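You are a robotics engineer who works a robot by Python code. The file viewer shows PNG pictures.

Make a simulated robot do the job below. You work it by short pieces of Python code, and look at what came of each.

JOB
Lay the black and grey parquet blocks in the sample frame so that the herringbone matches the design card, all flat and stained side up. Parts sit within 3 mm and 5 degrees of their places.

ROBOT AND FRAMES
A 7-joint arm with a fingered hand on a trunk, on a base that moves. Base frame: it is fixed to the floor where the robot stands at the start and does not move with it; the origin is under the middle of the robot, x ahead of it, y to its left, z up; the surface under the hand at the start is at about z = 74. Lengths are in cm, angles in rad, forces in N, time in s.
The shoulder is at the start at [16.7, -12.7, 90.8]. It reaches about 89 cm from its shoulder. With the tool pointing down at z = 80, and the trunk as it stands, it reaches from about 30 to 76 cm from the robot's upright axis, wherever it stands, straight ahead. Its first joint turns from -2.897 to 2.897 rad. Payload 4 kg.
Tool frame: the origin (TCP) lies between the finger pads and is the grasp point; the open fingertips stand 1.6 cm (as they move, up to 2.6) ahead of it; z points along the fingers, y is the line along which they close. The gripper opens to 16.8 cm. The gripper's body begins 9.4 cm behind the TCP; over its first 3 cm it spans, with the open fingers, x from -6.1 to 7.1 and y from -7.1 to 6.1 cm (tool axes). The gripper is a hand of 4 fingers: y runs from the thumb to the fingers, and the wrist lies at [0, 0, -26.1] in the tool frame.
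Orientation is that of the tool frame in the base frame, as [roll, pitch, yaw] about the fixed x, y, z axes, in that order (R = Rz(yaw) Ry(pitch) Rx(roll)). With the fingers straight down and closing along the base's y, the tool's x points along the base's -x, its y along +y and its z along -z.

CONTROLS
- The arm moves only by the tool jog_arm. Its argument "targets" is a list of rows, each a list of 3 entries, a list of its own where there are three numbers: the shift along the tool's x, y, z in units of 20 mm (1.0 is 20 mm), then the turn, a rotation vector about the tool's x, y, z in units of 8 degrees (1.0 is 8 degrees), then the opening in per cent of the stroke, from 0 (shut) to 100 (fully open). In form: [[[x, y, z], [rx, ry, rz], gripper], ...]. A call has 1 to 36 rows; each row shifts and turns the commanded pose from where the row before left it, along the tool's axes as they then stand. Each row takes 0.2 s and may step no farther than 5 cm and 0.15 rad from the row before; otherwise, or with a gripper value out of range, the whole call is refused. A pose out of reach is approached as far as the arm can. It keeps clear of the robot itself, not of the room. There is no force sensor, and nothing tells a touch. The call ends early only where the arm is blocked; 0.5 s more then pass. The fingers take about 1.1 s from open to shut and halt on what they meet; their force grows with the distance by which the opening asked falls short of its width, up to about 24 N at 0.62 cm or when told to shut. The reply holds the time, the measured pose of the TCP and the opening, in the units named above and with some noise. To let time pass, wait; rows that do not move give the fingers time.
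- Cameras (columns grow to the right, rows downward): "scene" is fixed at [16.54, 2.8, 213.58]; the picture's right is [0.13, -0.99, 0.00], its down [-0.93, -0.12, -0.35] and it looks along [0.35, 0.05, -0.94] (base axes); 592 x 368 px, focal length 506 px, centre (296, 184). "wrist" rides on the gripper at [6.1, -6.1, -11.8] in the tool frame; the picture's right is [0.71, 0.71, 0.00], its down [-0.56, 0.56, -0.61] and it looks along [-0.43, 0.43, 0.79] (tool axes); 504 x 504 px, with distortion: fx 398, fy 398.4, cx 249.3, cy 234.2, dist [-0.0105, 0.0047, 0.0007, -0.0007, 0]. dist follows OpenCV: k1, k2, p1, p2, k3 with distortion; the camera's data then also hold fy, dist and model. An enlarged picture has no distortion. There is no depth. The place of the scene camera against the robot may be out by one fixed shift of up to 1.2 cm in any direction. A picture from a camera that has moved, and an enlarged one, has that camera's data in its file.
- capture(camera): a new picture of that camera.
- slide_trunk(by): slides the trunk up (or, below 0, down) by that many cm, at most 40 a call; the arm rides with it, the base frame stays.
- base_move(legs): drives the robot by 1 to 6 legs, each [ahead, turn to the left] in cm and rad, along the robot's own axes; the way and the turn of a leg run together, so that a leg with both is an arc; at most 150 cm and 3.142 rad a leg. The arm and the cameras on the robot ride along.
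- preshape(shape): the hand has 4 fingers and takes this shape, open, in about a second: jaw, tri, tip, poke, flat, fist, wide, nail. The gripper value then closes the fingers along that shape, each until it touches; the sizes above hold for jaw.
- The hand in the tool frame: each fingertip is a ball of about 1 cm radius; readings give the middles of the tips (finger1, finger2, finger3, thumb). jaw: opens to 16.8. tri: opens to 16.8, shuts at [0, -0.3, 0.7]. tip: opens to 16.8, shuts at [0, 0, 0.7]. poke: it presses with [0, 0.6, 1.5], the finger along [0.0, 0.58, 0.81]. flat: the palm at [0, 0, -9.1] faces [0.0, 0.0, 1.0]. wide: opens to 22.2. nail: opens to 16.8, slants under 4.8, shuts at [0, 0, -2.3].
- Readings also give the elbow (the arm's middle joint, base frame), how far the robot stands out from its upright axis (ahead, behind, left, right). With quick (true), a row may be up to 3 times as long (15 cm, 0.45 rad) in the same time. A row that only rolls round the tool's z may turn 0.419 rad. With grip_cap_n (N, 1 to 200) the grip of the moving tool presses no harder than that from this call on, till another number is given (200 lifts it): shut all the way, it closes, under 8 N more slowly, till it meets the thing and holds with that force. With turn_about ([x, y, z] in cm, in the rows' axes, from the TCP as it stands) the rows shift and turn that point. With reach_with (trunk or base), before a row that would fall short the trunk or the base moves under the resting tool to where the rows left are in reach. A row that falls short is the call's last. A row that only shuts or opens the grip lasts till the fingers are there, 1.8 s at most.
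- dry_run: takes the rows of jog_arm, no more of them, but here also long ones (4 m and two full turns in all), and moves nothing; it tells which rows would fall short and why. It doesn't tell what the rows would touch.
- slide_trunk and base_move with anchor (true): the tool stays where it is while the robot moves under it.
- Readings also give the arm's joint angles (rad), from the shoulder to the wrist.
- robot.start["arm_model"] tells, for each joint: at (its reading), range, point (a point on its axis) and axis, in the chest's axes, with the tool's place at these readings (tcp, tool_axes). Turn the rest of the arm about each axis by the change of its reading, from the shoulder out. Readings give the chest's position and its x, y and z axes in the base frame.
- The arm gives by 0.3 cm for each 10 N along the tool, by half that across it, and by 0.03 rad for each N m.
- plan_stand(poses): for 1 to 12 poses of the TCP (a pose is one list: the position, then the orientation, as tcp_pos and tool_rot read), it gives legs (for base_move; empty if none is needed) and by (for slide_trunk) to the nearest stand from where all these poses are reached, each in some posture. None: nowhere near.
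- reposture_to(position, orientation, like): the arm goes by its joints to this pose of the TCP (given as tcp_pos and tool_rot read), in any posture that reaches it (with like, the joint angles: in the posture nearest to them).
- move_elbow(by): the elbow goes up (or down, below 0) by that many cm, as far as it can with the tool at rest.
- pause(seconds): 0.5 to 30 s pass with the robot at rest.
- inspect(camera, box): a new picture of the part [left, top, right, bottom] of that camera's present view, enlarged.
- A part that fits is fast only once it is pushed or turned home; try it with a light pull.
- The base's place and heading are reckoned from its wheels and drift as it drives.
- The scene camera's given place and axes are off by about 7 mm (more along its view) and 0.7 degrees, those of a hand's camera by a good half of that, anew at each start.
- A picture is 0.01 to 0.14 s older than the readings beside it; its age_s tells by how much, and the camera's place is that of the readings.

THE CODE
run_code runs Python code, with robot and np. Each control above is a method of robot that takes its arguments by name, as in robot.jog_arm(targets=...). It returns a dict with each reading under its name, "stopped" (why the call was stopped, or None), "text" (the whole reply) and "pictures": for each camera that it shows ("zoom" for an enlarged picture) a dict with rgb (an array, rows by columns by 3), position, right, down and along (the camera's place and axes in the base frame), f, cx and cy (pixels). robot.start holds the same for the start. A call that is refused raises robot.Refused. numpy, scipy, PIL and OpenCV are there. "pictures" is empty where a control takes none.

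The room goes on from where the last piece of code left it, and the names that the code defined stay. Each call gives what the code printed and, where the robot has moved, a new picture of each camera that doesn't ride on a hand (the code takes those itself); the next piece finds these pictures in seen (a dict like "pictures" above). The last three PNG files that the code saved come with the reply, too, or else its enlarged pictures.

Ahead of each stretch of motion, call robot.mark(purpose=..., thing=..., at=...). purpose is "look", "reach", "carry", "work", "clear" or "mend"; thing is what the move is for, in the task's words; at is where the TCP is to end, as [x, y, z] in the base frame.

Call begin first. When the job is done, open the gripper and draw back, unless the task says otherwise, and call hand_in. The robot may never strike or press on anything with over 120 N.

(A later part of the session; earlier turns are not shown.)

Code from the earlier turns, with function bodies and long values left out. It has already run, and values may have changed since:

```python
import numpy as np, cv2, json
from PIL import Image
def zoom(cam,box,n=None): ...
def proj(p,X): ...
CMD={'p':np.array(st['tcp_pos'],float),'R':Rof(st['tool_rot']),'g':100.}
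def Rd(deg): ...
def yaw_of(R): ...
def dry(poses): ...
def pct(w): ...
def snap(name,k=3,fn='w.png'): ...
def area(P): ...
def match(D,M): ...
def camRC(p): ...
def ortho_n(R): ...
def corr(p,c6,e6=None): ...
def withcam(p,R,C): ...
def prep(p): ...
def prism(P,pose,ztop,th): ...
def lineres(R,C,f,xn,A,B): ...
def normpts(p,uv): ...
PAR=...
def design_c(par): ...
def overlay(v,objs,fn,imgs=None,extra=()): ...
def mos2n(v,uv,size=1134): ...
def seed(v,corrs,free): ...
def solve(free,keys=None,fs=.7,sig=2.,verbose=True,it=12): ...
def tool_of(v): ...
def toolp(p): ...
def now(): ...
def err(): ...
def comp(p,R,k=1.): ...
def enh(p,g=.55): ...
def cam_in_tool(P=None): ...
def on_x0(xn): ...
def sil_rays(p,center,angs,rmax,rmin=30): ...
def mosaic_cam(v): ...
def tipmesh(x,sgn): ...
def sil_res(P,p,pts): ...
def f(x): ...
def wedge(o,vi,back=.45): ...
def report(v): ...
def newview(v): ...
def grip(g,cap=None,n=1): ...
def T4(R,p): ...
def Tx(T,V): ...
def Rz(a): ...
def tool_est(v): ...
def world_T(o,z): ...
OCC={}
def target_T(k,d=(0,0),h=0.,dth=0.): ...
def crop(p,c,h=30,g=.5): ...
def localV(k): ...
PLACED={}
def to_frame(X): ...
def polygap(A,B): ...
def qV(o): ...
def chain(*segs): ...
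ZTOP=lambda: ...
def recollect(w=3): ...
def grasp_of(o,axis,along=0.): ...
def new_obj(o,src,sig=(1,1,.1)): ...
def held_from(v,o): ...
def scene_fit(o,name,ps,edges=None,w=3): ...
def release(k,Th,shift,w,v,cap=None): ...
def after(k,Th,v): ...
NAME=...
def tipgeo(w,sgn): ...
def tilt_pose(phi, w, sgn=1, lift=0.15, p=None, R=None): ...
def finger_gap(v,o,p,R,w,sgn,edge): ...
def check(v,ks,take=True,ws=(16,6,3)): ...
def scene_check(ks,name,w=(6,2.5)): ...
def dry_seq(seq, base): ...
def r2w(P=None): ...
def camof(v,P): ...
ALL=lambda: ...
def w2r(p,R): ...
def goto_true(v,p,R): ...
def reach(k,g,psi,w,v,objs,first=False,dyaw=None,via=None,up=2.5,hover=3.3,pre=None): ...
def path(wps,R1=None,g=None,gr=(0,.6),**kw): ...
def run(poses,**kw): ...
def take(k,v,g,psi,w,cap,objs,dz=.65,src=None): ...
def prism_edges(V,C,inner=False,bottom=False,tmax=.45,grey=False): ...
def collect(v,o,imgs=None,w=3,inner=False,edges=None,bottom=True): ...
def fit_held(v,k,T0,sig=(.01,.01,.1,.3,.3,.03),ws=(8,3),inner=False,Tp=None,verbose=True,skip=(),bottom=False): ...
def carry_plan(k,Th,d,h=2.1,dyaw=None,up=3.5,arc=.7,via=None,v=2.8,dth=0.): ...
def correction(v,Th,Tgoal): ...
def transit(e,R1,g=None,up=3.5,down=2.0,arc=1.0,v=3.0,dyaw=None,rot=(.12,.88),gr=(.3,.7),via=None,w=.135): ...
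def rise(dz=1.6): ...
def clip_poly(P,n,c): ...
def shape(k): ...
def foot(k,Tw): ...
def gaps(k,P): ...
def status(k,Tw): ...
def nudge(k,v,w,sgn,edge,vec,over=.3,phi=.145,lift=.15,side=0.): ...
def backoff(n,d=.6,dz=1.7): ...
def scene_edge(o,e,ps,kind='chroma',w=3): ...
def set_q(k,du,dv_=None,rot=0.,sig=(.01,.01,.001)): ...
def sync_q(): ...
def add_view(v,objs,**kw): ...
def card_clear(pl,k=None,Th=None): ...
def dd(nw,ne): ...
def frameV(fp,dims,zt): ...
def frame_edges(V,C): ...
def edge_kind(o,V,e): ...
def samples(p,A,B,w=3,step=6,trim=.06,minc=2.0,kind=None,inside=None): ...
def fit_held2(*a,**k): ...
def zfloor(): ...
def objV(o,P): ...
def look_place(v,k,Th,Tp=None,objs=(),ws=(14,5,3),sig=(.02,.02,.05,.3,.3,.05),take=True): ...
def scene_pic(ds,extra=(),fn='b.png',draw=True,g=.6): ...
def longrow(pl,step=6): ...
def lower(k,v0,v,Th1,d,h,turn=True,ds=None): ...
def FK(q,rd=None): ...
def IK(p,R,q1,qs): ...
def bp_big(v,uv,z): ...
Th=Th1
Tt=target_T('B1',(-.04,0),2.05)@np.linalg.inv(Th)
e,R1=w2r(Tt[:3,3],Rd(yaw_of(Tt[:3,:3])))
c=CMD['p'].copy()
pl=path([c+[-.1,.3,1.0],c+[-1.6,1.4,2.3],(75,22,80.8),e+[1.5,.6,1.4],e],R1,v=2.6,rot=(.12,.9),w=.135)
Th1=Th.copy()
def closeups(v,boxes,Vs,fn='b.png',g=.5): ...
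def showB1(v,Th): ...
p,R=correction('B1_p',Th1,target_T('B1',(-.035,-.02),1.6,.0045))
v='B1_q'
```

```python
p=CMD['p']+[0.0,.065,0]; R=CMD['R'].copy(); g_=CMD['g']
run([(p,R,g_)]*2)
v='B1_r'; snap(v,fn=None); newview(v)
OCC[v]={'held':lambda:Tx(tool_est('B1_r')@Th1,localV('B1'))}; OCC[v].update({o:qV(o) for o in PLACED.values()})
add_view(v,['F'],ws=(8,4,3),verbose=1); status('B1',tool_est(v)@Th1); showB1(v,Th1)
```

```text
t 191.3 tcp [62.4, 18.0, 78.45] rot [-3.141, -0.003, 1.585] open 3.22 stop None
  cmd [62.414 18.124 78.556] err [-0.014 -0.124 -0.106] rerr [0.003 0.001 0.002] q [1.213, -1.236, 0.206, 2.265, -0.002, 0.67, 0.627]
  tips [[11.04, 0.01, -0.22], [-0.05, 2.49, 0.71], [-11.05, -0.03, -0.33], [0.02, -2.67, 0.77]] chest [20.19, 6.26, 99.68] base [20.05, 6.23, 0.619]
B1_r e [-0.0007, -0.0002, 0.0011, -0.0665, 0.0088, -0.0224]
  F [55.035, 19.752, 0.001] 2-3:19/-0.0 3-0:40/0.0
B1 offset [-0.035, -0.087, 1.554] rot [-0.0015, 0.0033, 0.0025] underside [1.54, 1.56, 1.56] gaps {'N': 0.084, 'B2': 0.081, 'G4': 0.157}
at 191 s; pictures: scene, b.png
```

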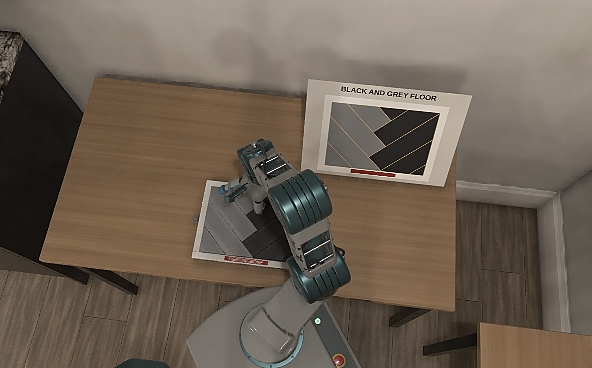

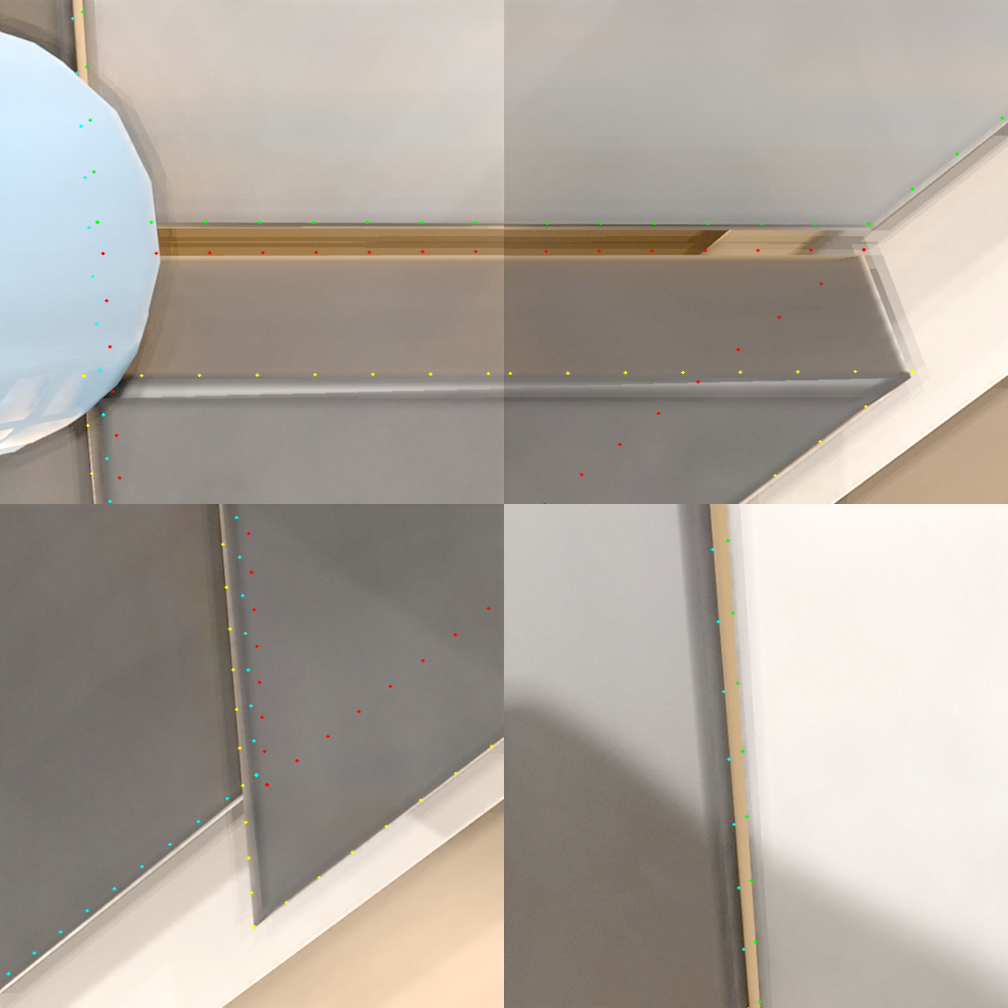

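```python
robot.mark(purpose='clear',thing=NAME['B1'],at=CMD['p'].tolist())
run([(CMD['p'].copy(),CMD['R'].copy(),pct(4.6))])
v='B1_o'; snap(v,fn=None); newview(v)
set_q('B1',(-.03,-.05)); PLACED['B1']='q_B1'
OCC[v]={o:qV(o) for o in PLACED.values()}; add_view(v,['F'],ws=(8,4,3),verbose=1); overlay(v,['F']+list(PLACED.values()),'a.png')
closeups(v,[[190,120,274,204],[280,120,364,204],[170,215,254,299],[240,170,324,254]],[(objV('q_B1',PAR)[:3],(255,255,0)),(objV('q_G4',PAR)[:4],(0,255,0)),(objV('q_B2',PAR)[:4],(0,255,255))])
```

```text
t 192.6 tcp [62.4, 18.0, 78.46] rot [-3.141, -0.003, 1.585] open 4.52 stop None
  cmd [62.414 18.124 78.556] err [-0.014 -0.124 -0.096] rerr [0.003 0.001 0.002] q [1.213, -1.236, 0.204, 2.265, -0.002, 0.67, 0.627]
  tips [[12.31, -0.04, -1.18], [-0.03, 3.13, 0.73], [-12.21, -0.03, -1.25], [0.03, -3.26, 0.76]] chest [20.19, 6.26, 99.68] base [20.05, 6.23, 0.619]
B1_o e [-0.0007, -0.0002, 0.0011, -0.0638, 0.0118, -0.0246]
  F [55.034, 19.752, 0.001] 2-3:24/-0.1 3-0:40/0.0
at 193 s; pictures: scene, a.png, b.png
```

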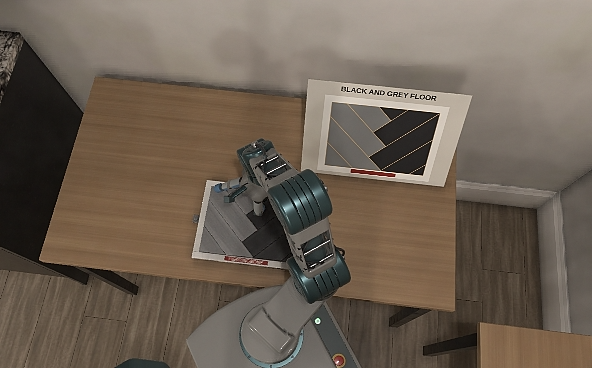

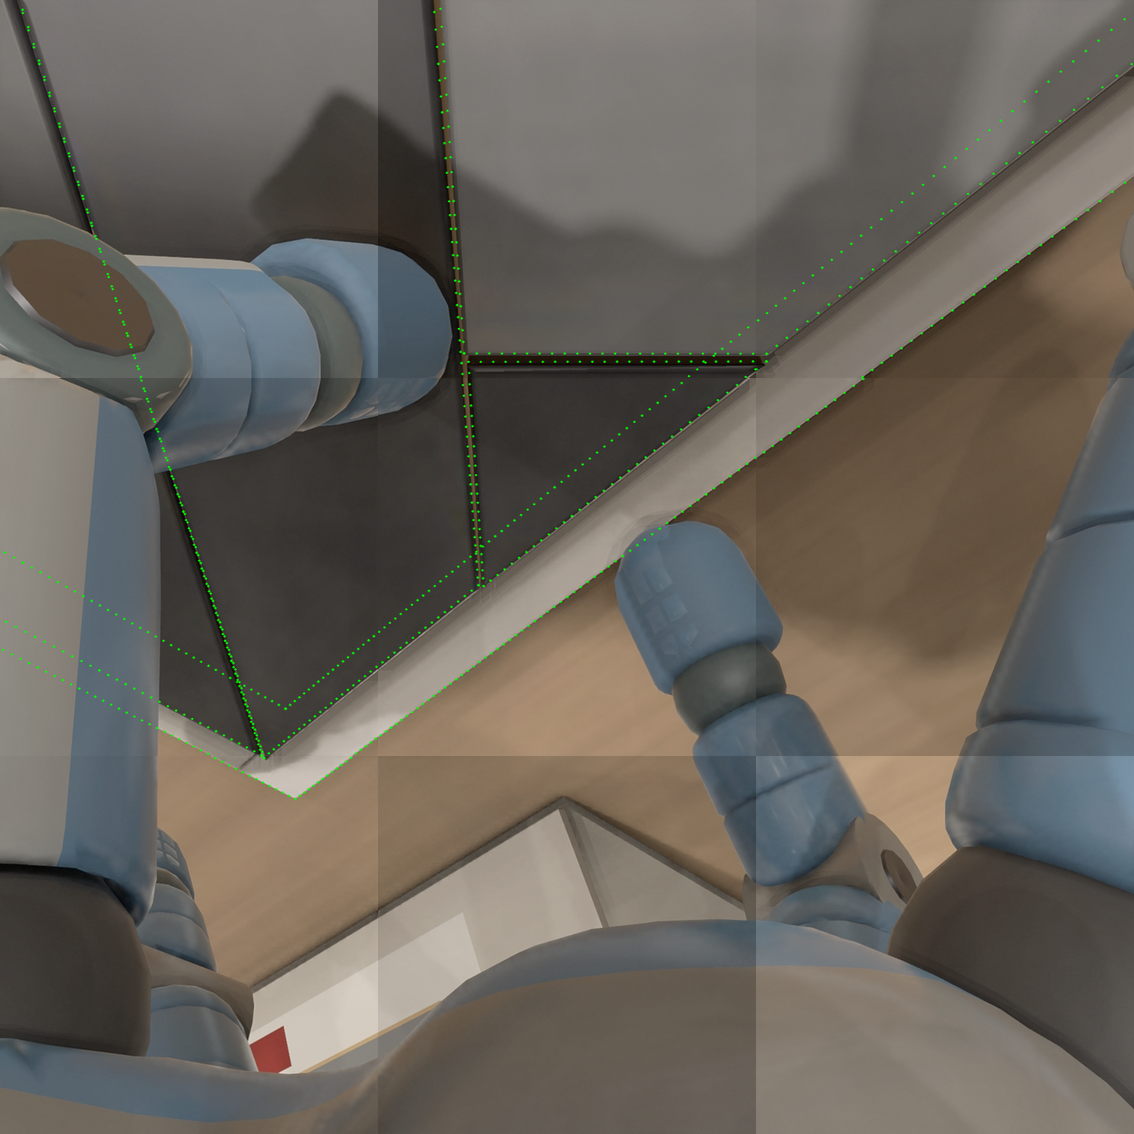

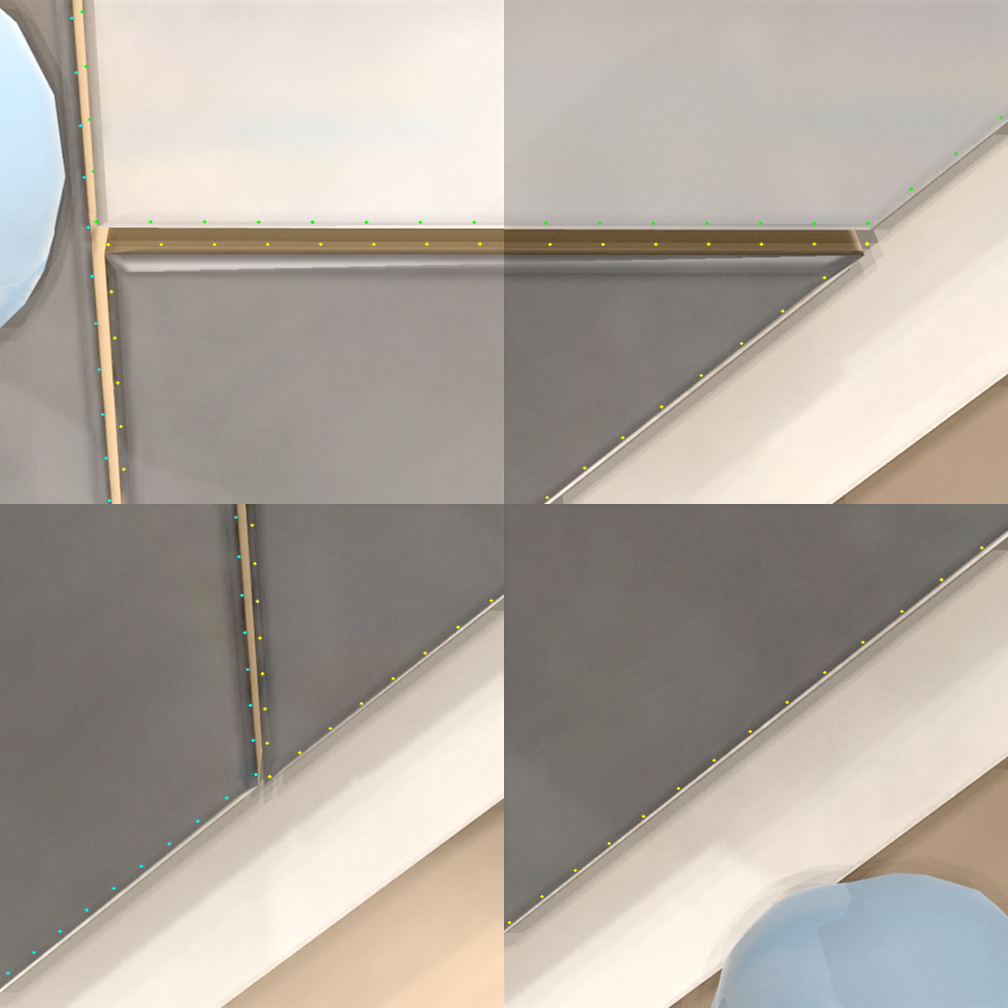

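```python
c=CMD['p'].copy(); e=np.array([59.,-9.,90.])
pl=path([c+[0,0,1.5],c+[0,-.8,4.5],(61,5,87.5),e],CMD['R'].copy(),100.,v=3.0,gr=(.35,.7)); dry(pl); print(card_clear(pl))
robot.mark(purpose='clear',thing='parquet blocks in the sample frame',at=e.tolist())
run(pl)
set_q('B1',(-.02,-.09))
ps=scene_pic([(4.5,6),(4.5,-6)],fn='a.png'); ps2=scene_pic([(-4.5,6),(-4.5,-6)],fn='b.png')
p=zoom('scene',[170,70,480,280]); Image.fromarray(cv2.resize(enh(p,.8),None,fx=2,fy=2,interpolation=cv2.INTER_CUBIC)).save('c.png')
```

```text
17 every row is in reach
fingertips at the last pose, as now bent (base frame): [[58.9, 3.3, 91.2], [62.3, -9.0, 89.3], [59.2, -21.3, 91.1], [55.8, -9.1, 89.3]]
8.1
t 196.5 tcp [59.28, -9.02, 89.93] rot [-3.141, -0.003, 1.585] open 16.77 stop None
  cmd [59. -9. 90.] err [ 0.28 -0.02 -0.07] rerr [0.003 0.001 0.002] q [1.784, -1.04, -0.103, 2.161, -0.005, 1.086, -0.136]
  tips [[12.38, -0.03, -1.13], [-0.02, 9.42, 0.77], [-12.43, -0.04, -1.21], [0.02, -9.37, 0.73]] chest [20.19, 6.25, 99.72] base [20.05, 6.23, 0.619]
at 197 s; pictures: scene, a.png, b.png, c.png
```

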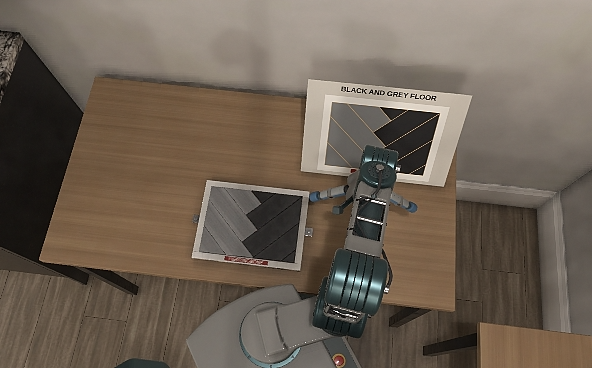

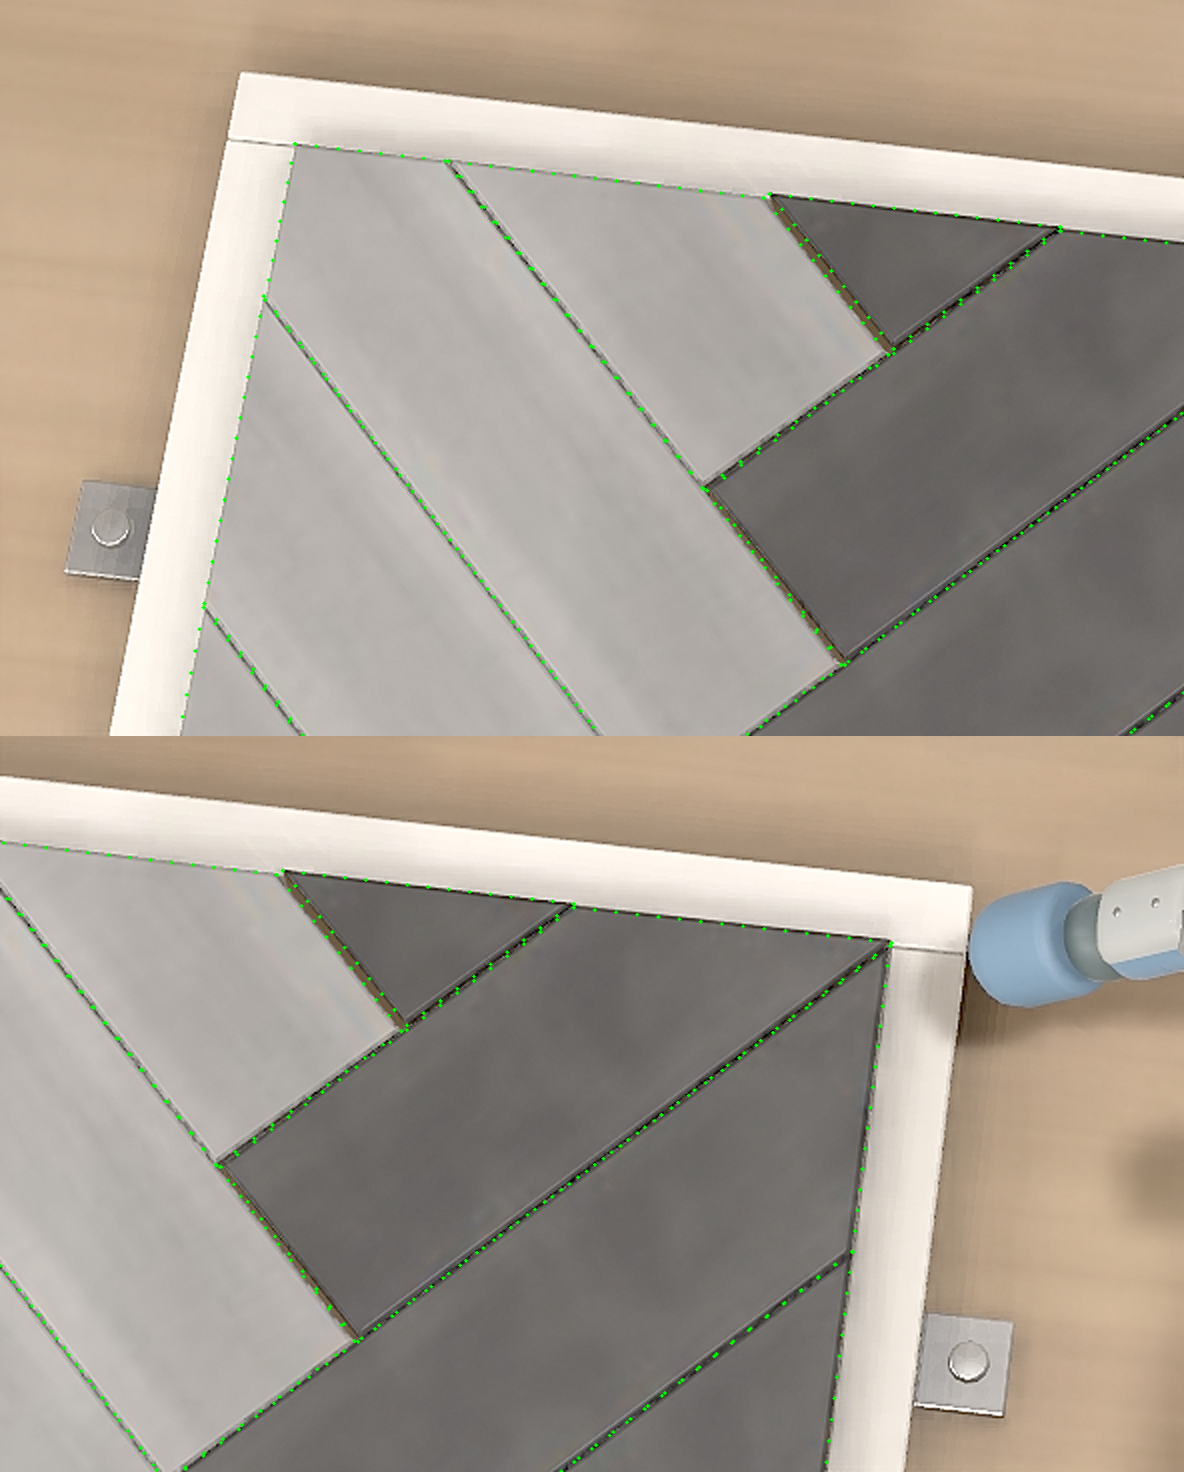

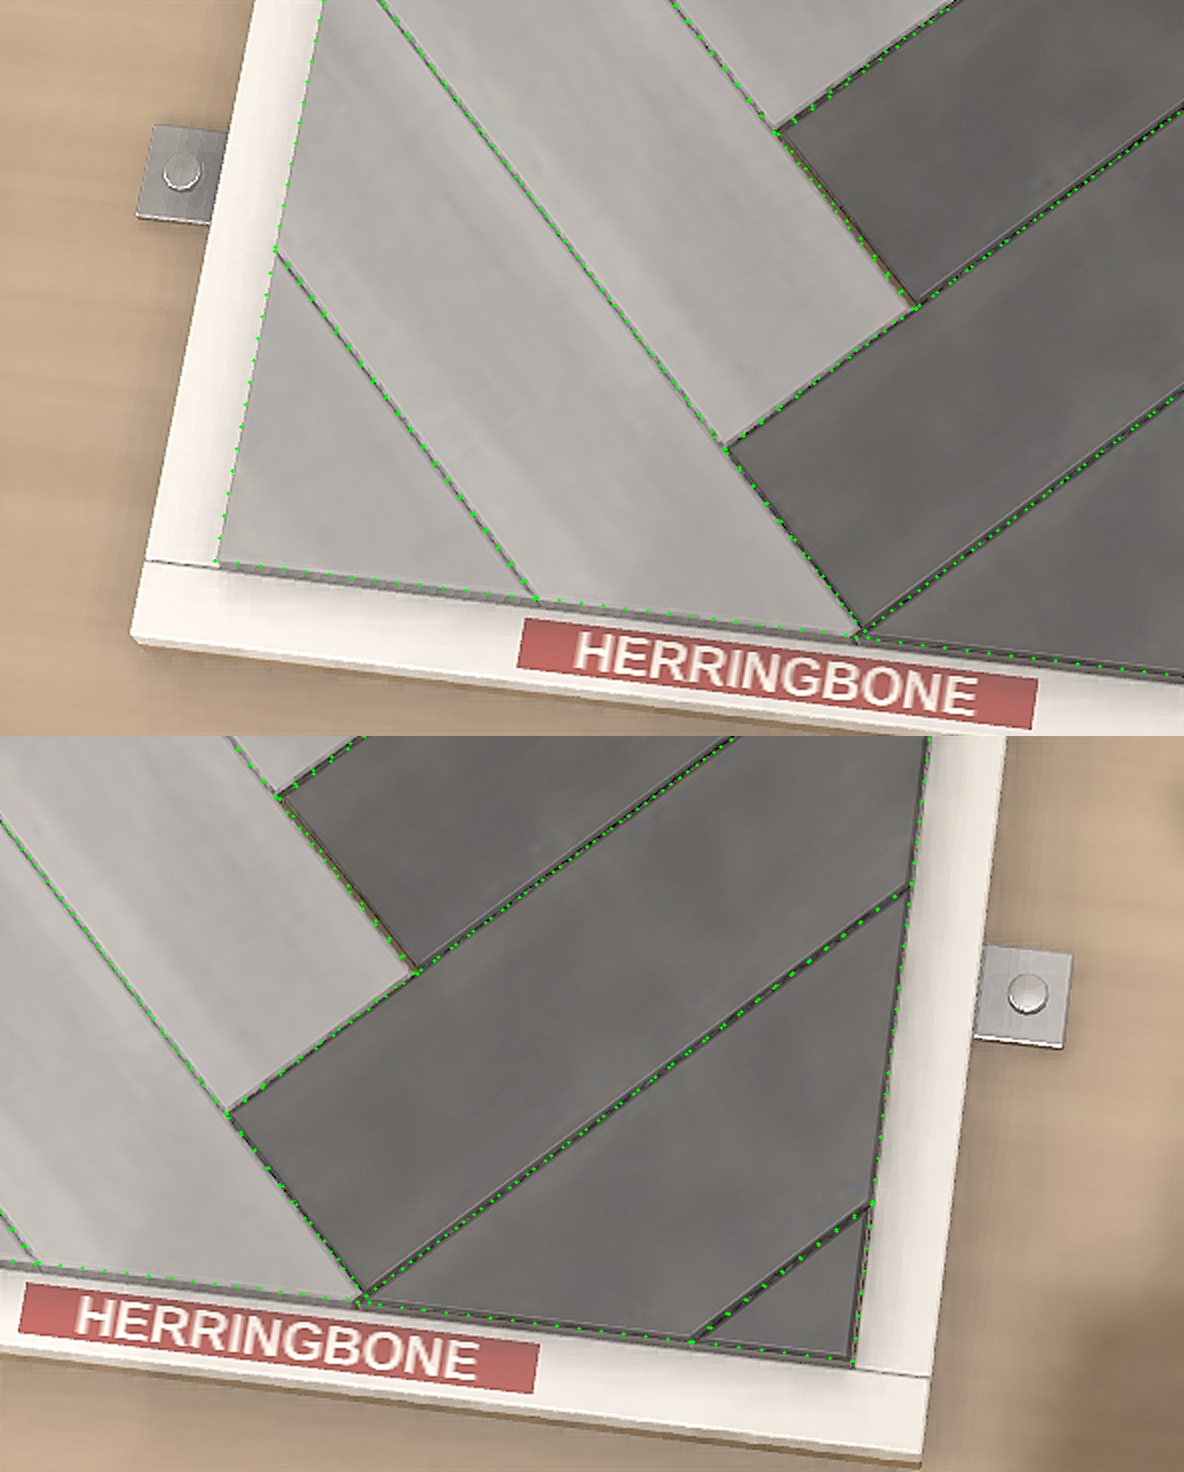

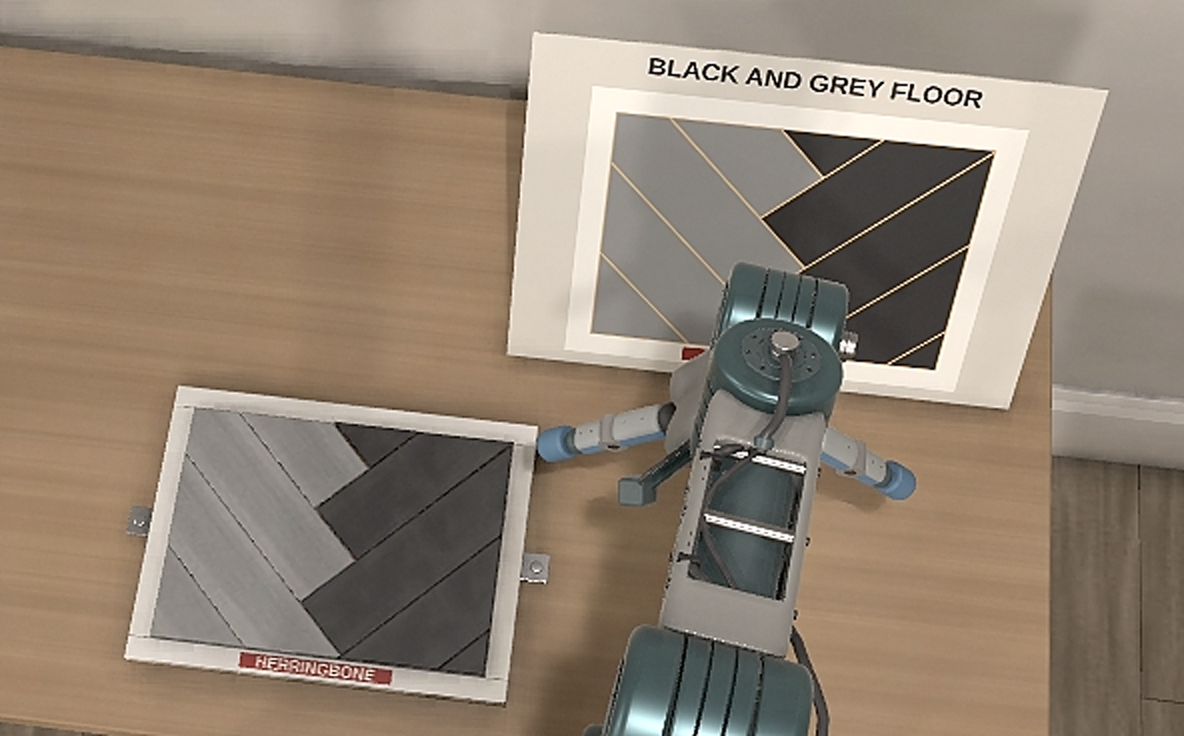

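Request:
hand_in()

```text
Handed in.
```

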